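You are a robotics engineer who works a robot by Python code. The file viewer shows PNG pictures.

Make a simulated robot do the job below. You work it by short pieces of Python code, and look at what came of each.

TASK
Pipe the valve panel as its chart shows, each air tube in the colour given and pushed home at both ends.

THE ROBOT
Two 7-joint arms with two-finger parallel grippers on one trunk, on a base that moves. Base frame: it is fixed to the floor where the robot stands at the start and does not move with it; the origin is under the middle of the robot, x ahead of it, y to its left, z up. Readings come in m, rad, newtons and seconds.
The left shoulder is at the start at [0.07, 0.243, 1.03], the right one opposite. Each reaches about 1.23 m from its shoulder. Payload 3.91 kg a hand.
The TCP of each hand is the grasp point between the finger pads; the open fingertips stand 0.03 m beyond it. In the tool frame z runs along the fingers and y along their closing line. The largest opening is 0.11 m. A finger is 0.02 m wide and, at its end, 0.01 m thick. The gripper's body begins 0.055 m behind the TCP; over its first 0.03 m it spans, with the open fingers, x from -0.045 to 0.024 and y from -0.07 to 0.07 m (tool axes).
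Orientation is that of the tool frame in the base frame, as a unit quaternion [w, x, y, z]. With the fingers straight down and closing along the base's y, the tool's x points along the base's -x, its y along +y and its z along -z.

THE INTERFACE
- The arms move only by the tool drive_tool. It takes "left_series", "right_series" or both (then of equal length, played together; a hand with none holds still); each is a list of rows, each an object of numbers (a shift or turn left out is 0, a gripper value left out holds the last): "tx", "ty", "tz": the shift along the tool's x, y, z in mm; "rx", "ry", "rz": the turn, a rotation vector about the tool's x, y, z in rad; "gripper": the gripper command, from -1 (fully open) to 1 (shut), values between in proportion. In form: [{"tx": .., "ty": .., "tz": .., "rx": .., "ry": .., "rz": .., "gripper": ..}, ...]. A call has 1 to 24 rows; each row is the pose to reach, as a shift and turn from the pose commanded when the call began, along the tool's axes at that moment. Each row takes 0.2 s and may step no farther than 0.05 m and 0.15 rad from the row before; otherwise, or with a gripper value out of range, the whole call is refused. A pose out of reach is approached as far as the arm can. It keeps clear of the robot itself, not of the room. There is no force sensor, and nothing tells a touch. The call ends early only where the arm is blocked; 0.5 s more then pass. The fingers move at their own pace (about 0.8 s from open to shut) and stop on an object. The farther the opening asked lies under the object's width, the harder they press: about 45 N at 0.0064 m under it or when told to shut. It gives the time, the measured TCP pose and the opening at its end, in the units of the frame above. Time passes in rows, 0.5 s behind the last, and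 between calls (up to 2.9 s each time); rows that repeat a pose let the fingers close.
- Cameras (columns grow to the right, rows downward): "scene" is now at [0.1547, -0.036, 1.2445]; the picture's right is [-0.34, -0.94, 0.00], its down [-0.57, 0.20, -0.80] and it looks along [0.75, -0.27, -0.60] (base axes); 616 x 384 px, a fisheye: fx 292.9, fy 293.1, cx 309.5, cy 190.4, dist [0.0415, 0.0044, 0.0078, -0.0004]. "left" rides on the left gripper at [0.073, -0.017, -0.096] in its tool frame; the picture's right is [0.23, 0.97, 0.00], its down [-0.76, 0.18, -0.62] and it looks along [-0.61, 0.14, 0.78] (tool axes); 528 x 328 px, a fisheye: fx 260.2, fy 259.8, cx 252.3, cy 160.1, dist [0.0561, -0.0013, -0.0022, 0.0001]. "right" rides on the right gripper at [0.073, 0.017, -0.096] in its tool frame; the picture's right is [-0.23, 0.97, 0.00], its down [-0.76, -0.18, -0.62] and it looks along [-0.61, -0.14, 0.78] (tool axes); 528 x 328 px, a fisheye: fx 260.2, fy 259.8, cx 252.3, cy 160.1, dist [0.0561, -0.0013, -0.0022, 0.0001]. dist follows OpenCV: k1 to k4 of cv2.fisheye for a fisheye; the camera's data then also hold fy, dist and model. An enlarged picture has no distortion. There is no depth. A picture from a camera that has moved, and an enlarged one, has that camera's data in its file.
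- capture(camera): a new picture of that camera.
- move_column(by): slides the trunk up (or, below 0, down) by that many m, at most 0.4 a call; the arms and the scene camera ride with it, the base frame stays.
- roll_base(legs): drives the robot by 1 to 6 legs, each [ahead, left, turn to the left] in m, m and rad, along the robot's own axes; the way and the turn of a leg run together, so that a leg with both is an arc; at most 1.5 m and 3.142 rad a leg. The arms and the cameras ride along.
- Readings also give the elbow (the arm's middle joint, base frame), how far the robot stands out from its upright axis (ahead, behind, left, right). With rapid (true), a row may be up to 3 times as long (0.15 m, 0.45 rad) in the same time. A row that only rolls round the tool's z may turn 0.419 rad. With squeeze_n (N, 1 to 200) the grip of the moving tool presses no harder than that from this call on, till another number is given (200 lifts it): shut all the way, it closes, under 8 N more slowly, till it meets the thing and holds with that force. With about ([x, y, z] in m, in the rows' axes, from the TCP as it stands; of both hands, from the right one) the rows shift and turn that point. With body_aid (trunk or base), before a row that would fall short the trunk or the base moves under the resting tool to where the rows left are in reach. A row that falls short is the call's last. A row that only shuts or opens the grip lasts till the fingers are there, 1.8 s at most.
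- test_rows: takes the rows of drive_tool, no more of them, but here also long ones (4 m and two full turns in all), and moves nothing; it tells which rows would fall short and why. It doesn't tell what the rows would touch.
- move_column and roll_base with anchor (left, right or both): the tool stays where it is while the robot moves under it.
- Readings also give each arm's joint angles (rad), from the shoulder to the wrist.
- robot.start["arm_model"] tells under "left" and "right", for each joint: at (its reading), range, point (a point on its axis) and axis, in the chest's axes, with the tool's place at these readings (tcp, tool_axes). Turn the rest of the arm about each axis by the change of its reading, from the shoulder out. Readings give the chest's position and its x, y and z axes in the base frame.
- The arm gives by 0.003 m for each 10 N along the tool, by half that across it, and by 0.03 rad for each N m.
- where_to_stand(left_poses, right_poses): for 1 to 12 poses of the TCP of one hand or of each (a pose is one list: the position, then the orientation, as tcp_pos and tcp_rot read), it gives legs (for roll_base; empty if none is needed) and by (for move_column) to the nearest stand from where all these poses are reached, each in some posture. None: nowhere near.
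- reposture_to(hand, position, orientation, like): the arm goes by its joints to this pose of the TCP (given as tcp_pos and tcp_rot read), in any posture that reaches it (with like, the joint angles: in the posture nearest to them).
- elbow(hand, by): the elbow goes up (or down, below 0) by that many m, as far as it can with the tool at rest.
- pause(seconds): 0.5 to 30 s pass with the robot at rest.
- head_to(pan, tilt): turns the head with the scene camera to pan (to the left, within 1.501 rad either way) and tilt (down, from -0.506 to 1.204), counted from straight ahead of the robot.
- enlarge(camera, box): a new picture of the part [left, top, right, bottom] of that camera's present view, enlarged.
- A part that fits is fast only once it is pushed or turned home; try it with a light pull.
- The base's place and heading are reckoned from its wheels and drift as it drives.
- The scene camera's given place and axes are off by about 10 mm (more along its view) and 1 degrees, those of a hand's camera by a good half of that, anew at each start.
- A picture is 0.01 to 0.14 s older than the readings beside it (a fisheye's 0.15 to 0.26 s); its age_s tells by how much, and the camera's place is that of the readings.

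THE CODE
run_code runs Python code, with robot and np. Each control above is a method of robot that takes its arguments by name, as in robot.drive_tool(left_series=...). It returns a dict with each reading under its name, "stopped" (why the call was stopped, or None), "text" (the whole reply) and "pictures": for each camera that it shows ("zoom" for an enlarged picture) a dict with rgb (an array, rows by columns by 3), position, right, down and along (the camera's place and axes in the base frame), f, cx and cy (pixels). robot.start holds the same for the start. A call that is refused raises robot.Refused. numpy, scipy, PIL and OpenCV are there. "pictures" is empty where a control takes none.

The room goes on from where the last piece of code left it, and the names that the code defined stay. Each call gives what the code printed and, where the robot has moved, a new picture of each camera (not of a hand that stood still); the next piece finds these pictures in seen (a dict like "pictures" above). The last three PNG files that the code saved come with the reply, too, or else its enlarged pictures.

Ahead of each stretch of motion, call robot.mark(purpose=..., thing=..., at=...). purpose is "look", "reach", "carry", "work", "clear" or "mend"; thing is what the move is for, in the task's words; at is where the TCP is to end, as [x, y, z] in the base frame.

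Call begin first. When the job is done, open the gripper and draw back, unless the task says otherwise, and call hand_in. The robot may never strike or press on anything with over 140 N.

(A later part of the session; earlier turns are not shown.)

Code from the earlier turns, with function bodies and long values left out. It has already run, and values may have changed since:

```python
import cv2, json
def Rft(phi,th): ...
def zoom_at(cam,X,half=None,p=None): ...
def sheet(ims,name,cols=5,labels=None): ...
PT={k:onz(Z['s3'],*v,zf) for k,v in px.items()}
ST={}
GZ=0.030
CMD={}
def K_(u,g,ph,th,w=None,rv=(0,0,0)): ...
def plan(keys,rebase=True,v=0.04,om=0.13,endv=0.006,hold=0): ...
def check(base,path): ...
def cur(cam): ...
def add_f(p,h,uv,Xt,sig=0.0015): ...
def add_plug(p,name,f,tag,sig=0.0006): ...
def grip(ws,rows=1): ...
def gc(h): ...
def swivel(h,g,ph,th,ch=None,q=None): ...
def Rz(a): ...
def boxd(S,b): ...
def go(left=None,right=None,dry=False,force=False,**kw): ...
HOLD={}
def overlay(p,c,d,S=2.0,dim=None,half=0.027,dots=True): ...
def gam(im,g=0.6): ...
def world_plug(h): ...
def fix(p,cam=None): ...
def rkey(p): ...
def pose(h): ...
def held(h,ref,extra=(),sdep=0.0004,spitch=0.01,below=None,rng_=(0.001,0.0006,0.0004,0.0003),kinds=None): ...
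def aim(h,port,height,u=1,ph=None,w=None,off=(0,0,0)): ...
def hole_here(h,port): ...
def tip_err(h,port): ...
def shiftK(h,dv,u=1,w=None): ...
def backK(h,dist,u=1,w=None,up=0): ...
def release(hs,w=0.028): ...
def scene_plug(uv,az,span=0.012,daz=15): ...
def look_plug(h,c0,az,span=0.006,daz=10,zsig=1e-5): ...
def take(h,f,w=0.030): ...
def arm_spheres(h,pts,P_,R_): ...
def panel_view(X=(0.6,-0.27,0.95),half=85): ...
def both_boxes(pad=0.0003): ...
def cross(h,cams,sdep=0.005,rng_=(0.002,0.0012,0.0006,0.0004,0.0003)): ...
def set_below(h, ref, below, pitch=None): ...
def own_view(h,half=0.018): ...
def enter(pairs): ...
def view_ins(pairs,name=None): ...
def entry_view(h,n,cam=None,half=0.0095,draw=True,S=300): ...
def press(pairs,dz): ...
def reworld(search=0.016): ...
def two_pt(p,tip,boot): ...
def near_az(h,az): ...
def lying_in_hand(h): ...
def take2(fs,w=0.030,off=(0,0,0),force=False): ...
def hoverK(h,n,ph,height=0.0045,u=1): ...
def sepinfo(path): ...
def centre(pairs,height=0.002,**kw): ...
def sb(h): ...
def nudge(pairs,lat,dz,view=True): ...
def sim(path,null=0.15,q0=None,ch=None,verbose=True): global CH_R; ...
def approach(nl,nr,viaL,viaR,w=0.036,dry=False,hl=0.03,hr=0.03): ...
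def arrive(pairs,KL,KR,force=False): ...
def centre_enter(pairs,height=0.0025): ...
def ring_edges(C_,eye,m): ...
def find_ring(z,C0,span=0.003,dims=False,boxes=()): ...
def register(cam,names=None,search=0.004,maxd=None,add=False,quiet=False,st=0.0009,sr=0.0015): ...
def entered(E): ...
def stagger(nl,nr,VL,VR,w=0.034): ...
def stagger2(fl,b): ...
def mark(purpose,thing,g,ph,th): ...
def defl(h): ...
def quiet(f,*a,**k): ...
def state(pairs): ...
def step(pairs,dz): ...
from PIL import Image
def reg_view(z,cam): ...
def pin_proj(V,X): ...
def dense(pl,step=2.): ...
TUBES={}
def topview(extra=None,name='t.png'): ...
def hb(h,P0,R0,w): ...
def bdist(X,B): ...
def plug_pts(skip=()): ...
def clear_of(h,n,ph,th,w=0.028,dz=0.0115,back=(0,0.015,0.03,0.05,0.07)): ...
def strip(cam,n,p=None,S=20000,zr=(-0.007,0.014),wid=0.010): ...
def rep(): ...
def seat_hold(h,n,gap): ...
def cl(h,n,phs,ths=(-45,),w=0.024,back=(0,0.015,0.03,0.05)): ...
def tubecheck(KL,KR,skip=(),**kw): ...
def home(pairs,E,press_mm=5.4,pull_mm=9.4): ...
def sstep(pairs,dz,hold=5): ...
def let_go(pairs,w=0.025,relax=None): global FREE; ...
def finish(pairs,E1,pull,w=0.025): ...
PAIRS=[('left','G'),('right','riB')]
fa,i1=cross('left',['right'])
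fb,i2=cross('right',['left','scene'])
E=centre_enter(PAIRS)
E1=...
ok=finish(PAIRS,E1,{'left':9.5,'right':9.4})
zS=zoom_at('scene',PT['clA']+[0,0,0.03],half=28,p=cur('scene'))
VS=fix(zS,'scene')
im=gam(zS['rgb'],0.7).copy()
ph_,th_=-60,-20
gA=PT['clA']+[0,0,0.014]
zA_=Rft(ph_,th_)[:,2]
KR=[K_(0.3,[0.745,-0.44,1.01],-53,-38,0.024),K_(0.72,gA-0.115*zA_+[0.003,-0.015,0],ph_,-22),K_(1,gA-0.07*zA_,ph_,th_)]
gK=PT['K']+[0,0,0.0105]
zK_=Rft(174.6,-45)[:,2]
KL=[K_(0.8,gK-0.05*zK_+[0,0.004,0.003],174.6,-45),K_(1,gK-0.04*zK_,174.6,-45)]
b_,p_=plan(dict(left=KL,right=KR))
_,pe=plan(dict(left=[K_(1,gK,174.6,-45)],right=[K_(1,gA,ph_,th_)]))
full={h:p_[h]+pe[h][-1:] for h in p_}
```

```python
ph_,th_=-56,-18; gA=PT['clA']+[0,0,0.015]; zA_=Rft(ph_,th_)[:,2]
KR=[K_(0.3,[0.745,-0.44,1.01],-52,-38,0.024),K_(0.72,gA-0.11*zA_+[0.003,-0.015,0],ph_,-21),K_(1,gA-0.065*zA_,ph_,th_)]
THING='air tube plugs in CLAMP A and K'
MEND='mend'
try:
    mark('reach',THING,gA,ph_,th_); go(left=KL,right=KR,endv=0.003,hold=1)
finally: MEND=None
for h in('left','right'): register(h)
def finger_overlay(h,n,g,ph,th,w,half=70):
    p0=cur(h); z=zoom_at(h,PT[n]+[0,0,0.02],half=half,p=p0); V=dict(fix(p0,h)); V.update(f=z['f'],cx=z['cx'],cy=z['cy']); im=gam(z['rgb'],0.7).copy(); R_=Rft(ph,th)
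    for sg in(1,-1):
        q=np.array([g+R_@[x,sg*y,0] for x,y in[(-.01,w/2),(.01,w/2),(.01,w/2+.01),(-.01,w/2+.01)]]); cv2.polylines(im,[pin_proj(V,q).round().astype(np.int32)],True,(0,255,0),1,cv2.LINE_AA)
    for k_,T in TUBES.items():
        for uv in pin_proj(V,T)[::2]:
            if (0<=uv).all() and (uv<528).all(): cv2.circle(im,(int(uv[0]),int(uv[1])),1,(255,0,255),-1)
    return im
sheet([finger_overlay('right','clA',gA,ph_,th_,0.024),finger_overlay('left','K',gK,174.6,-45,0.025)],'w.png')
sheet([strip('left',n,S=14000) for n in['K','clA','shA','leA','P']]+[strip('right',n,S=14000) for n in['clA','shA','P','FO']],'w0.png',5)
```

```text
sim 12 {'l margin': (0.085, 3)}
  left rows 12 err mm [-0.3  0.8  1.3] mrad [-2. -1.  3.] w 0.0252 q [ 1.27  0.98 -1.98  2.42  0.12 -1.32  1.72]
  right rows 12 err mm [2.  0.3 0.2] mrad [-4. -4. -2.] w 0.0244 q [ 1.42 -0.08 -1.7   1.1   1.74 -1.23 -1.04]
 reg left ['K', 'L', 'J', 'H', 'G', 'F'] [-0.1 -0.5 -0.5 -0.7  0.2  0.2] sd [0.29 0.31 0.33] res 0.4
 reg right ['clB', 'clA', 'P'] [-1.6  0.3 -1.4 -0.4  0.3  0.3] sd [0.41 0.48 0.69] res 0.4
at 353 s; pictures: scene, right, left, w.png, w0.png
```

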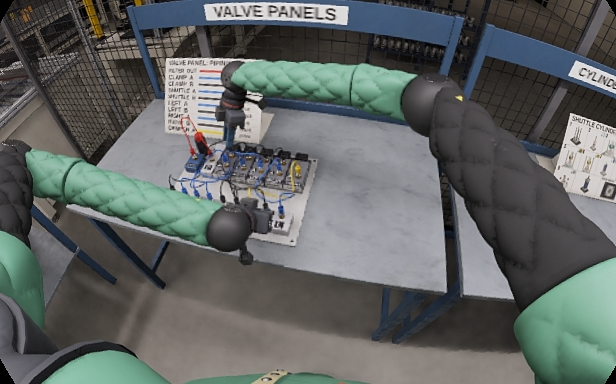

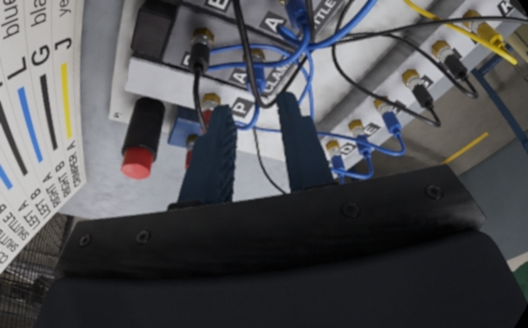

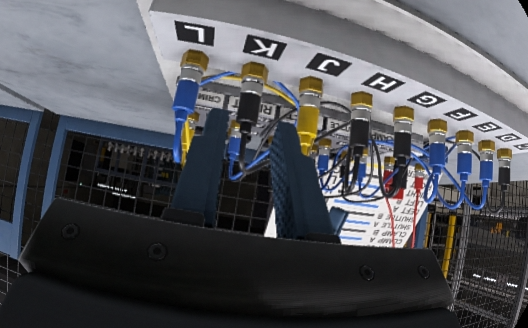

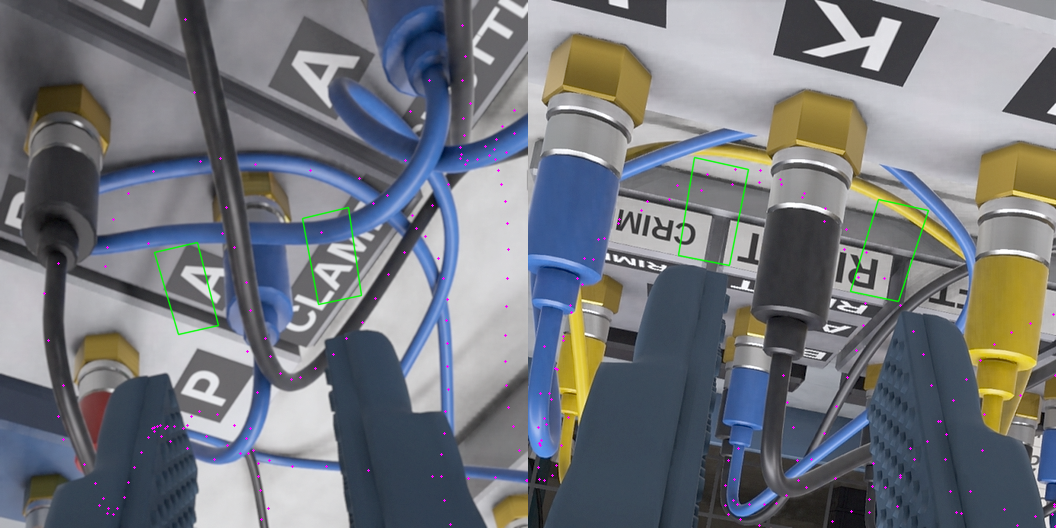

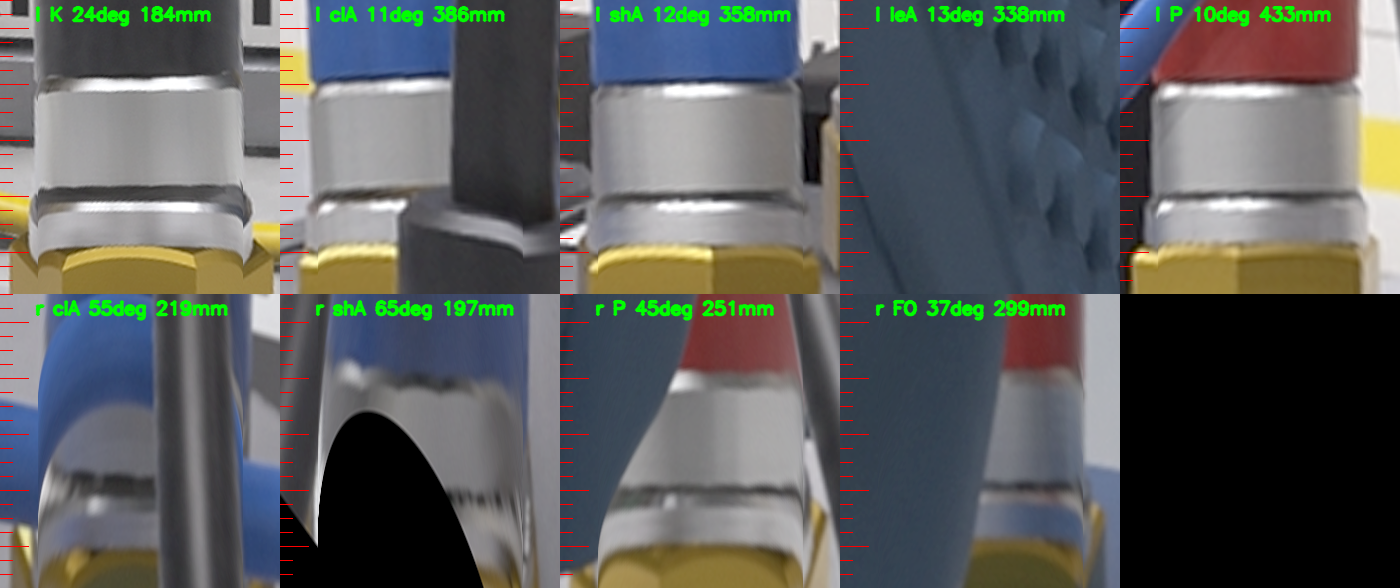

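```python
PAIRS=[('left','K'),('right','clA')]
MEND='mend'
try:
    mark('reach',THING,gA,ph_,th_)
    go(left=[K_(1,gK+[0.001,0,-0.001],174.6,-45)],right=[K_(1,gA,ph_,th_)],v=0.015,endv=0.003,hold=1,force=True)
finally: MEND=None
offs={}
for (h,n),g_ in zip(PAIRS,(gK,gA)):
    register(h); P_,R_=pose(h); y,bk=sb(h); e=P_+GZ*R_[:,2]-g_; offs[h]=e; print(h,'side %.1f back %.1f up %.1f'%(e@y*1e3,e@bk*1e3,e[2]*1e3))
sheet([gam(zoom_at(h,PT[n]+[0,0,0.02],half=70,p=cur(h))['rgb'],0.7) for h,n in PAIRS]+[gam(zoom_at('scene',PT['clA']+[0,0,0.03],half=26,p=cur('scene'))['rgb'],0.7)],'w.png')
```

```text
sim 8 {'l margin': (0.117, 0)}
  left rows 8 err mm [-1.2  0.5 -0.9] mrad [-3. -2.  2.] w 0.0252 q [ 1.25  0.94 -1.99  2.33  0.1  -1.26  1.73]
  right rows 8 err mm [1.5 0.7 1.3] mrad [-1.  1. -0.] w 0.0244 q [ 1.34 -0.13 -1.72  1.03  1.71 -1.18 -1.06]
 reg left ['K', 'L', 'J', 'H', 'G', 'F'] [ 0.5  0.   0.9 -0.6 -0.2  0.4] sd [0.22 0.23 0.26] res 0.5
left side 0.5 back -0.3 up -0.9
 reg right ['shA', 'clB', 'clA', 'H', 'F', 'E'] [-0.9 -0.7 -0.  -2.7  0.4  0.3] sd [0.16 0.29 0.27] res 1.7
right side -0.2 back 0.6 up 1.0
at 355 s; pictures: scene, right, left, w.png
```

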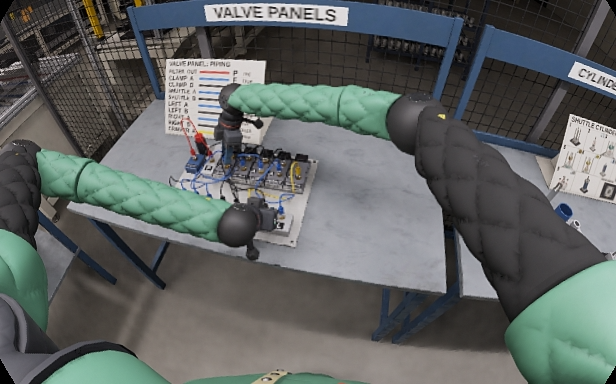

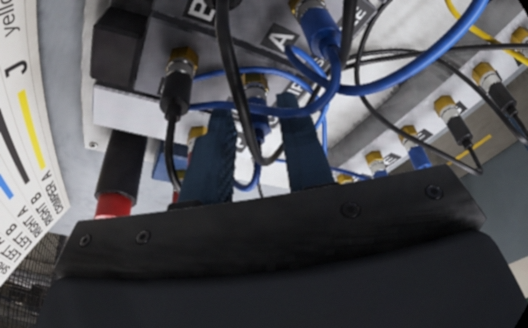

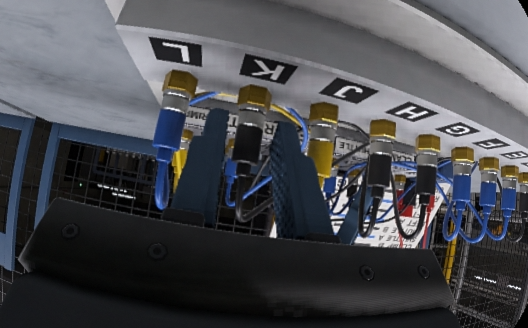

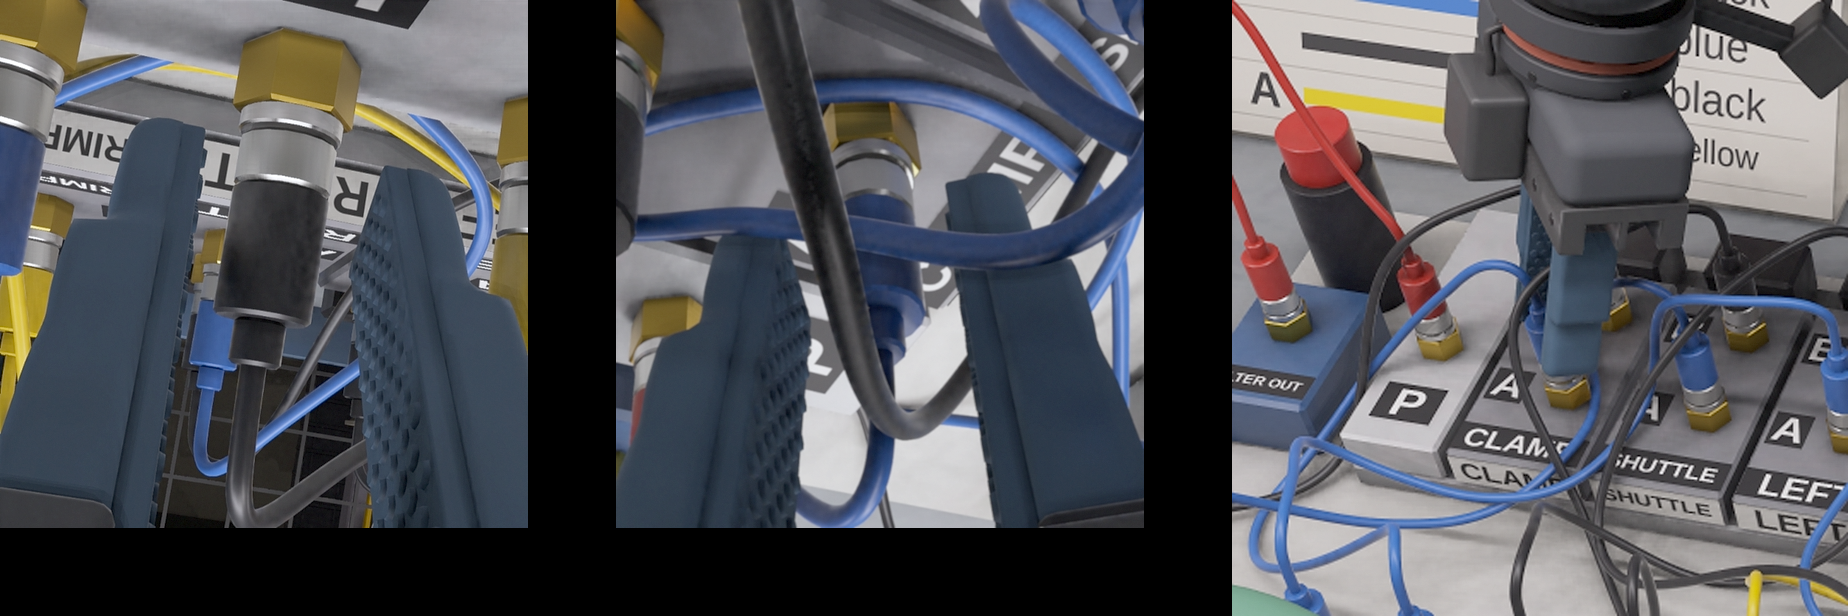

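```python
MEND='mend'
try:
    grip({'left':0.0,'right':0.0})
    assert all(0.012<ST[h+'_gripper_width']<0.015 for h,n in PAIRS)
    for (h,n),gp in zip(PAIRS,(0.00025,0.00035)): seat_hold(h,n,gp)
    state(PAIRS); d0={h:defl(h)['reg'] for h,n in PAIRS}
    Ea,ia=step(PAIRS,{'left':6.8,'right':7.5}); s1=[strip(h,n) for h,n in PAIRS]; d1={h:defl(h)['reg'] for h,n in PAIRS}
    Eb,_=sstep(PAIRS,{h:-(d1[h]-d0[h]+0.4+1.9) for h,n in PAIRS},hold=2); s1+=[strip(h,n) for h,n in PAIRS]
finally: MEND=None
mv={h:round(float(Eb[h][2]-Ea[h][2])*1e3,2) for h in Eb}; print('moved',mv)
if all(v<0.4 for v in mv.values()):
    robot.mark(purpose='clear',thing=THING,at=[float(x) for x in CMD['right'][0]-0.08*CMD['right'][1][:,2]])
    quiet(go,**{h:[shiftK(h,[0,0,-0.0033])] for h,n in PAIRS},rebase=False,v=0.005,endv=0.004,hold=1)
    grip({'left':0.025,'right':0.024})
    for h,n in PAIRS: quiet(register,h)
    s1+=[strip(h,n) for h,n in PAIRS]+[strip('left','clA')]
sheet(s1,'w.png',4)
```

```text
left width 0.0135
  right width 0.0132
  left K depth -11.85 | defl reg 0.08 raw 0.41 rot 1.7 | lat side 0.1 back 0.6 | tip -0.04 0.00
  right clA depth -11.76 | defl reg 0.93 raw 1.66 rot -0.8 | lat side -0.2 back 0.3 | tip -0.03 0.01
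  left K depth -12.30 | defl reg 6.17 raw 5.72 rot -10.5 | lat side -0.1 back 1.2 | tip -0.23 0.09
  right clA depth -12.01 | defl reg 8.16 raw 8.12 rot -2.9 | lat side -0.4 back 0.4 | tip -0.11 0.01
  left K depth -12.29 | defl reg -1.78 raw -2.39 rot 9.6 | lat side 0.2 back 0.4 | tip -0.19 0.05
  right clA depth -11.65 | defl reg -0.96 raw -0.78 rot 2.7 | lat side -0.3 back 0.4 | tip -0.02 0.34
moved {'left': 0.02, 'right': 0.36}
  left width 0.0247
  right width 0.0249
at 360 s; pictures: scene, w.png
```

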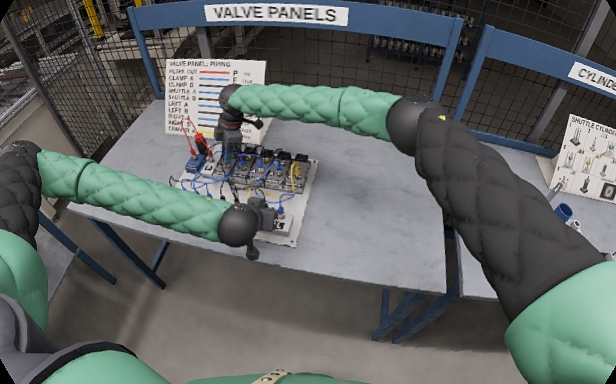

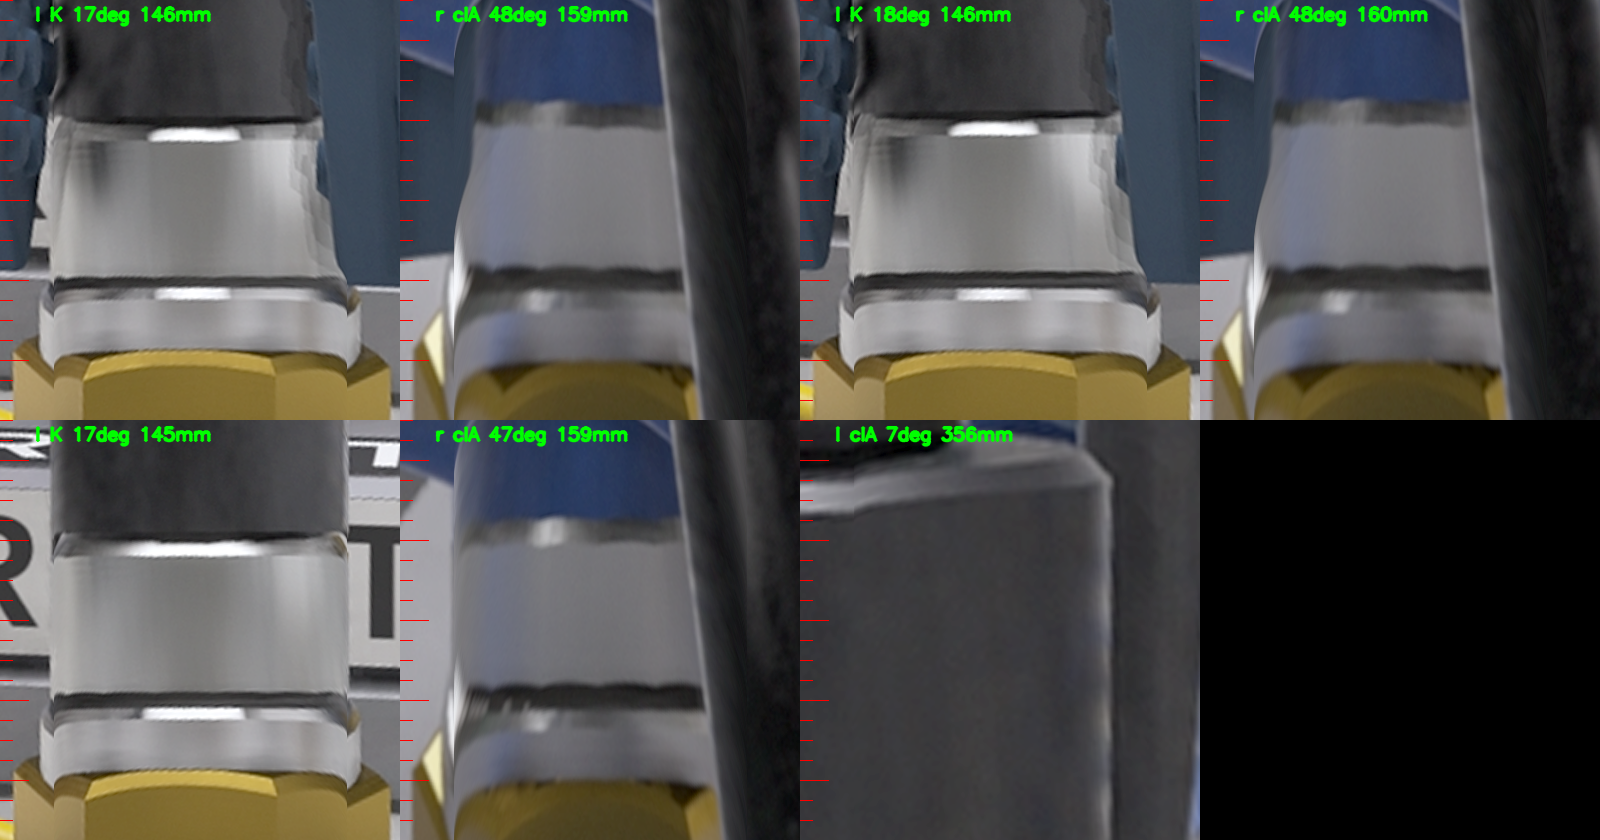

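```python
gl,gr=gc('left'),gc('right'); zl=CMD['left'][1][:,2]; zr=CMD['right'][1][:,2]
KL=[K_(0.2,gl-0.03*zl+[0,0,0.002],174.6,-45),K_(0.42,gl-0.06*zl+[0,0.003,0.015],174.6,-41,0.025),K_(1,[0.445,-0.26,1.08],174,-15,0.11)]
KR=[K_(0.2,gr-0.035*zr,ph_,th_),K_(0.42,gr-0.085*zr,ph_,th_,0.024),K_(1,[0.72,-0.46,1.11],-58,-18,0.11)]
c_=tubecheck(KL,KR,skip=('K','clA')); b_,p_=plan(dict(left=KL,right=KR),v=0.03); o_,q_=sim(p_); okk=check(b_,p_); print(okk)
if okk[0] and all(v['plugs'][0]>5 for v in c_.values()) and all(v[0]>0.01 for v in o_.values()):
    mark('clear','air tubes',KR[-1]['g'],-58,-18); go(left=KL,right=KR,rebase=False,v=0.03,hold=1)
    zF=zoom_at('scene',np.array([0.61,-0.29,0.92]),half=80,p=cur('scene')); Image.fromarray(gam(zF['rgb'],0.8)).resize((1232,1232),Image.LANCZOS).save('w.png')
    zC=zoom_at('scene',np.array([0.917,-0.114,0.98]),half=56,p=cur('scene')); Image.fromarray(zC['rgb']).save('w0.png')
```

```text
clear mm {'left': {'plugs': (12.8, 0.0), 'tubes': (13.2, 0.06)}, 'right': {'plugs': (10.5, 0.03), 'tubes': (4.5, 0.03)}}
  sim 14 {'l margin': (0.012, 7)}
(True, 'every row is in reach')
  sim 15 {'l margin': (0.012, 7)}
  left rows 15 err mm [ 0.7 -0.2  1.1] mrad [ 1.  1. -1.] w 0.1076 q [ 1.66  1.37 -1.88  2.45  1.18 -1.28  1.04]
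  right rows 15 err mm [0.4 0.7 1.5] mrad [ 4. -3.  6.] w 0.1099 q [ 1.54  0.27 -1.62  1.41  1.81 -1.34 -1.04]
at 364 s; pictures: scene, right, left, w.png, w0.png
```

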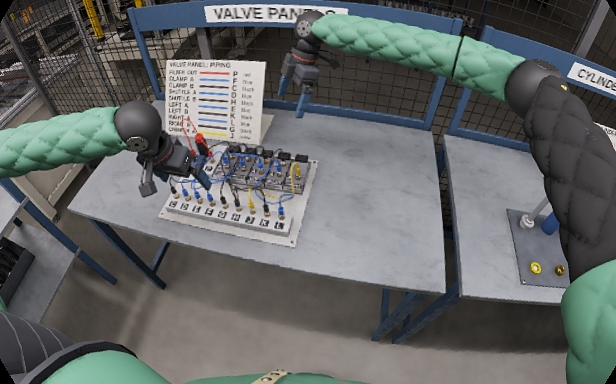

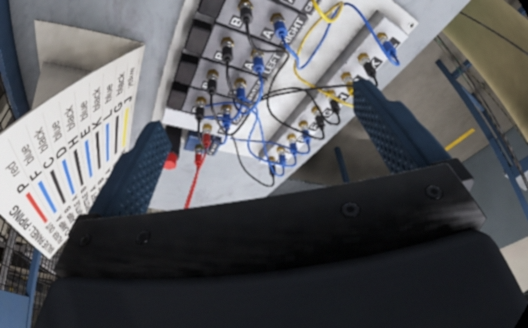

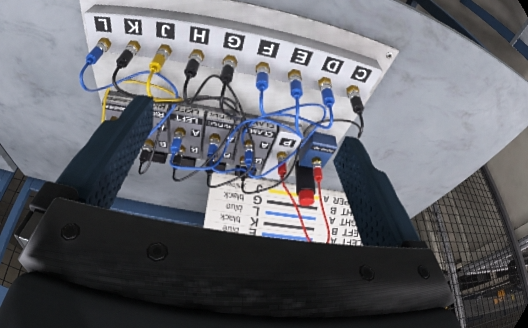

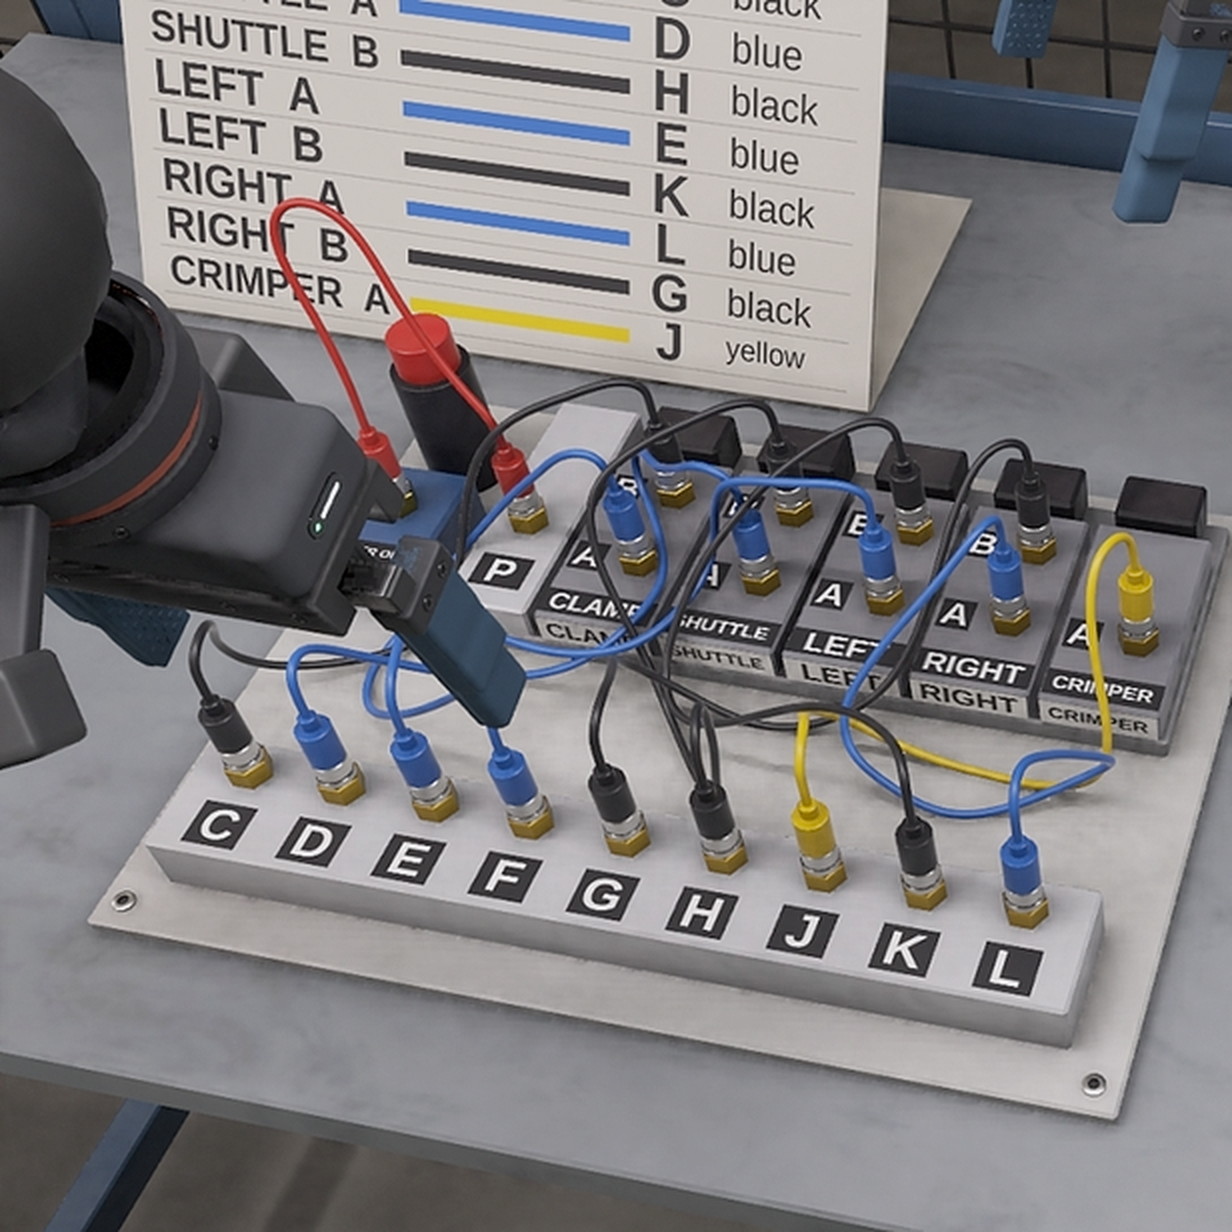

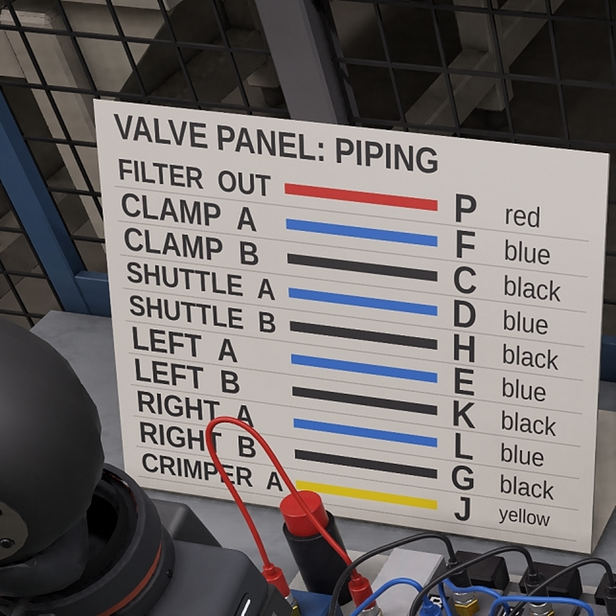

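```python
quiet(register,'left'); quiet(register,'right')
sheet([strip('left',n,S=12000) for n in['C','D','E','F','G','H','J','K','L','FO','P','clA','shA','leA','clB']]+[strip('scene',n,S=12000) for n in['shB','leB','riA','riB','crA']],'w.png',5)
sheet([strip('scene',n,S=12000) for n in['clA','shA','leA','clB','P']],'w0.png',5)
```

```text
at 364 s; pictures: w.png, w0.png
```

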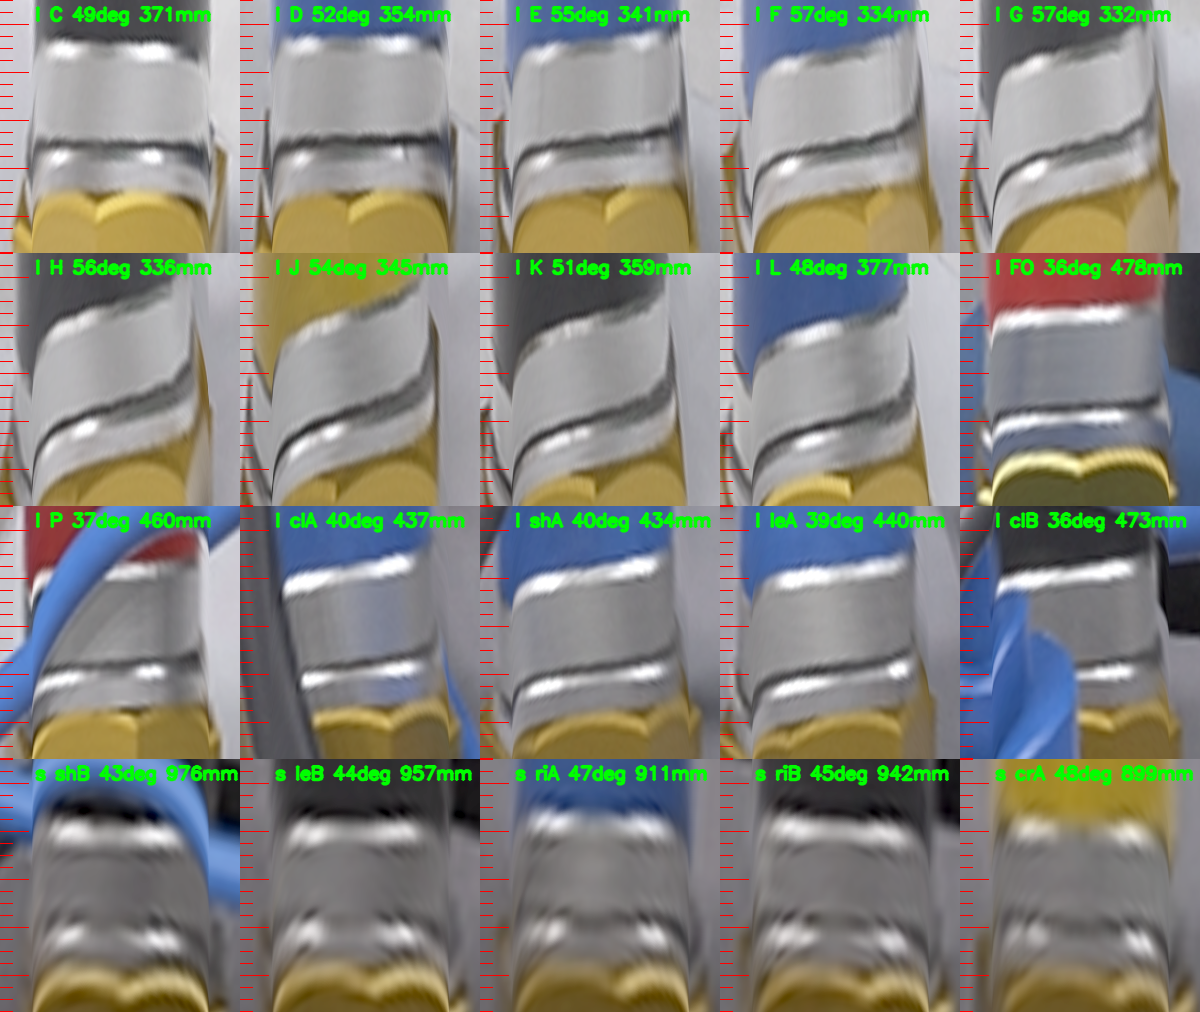

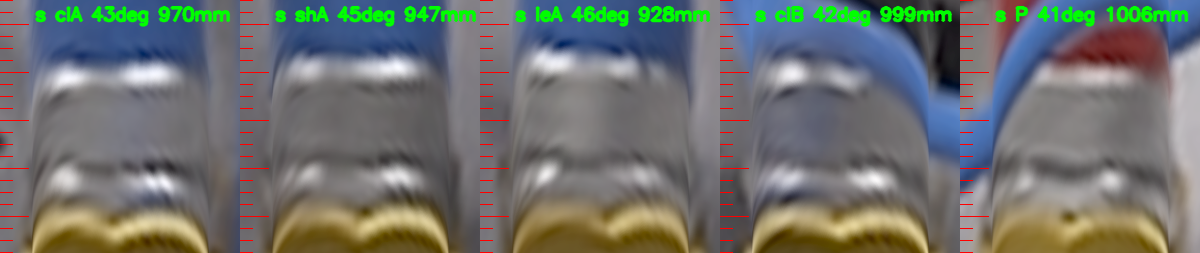

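Request:
hand_in()

```text
Handed in.
```

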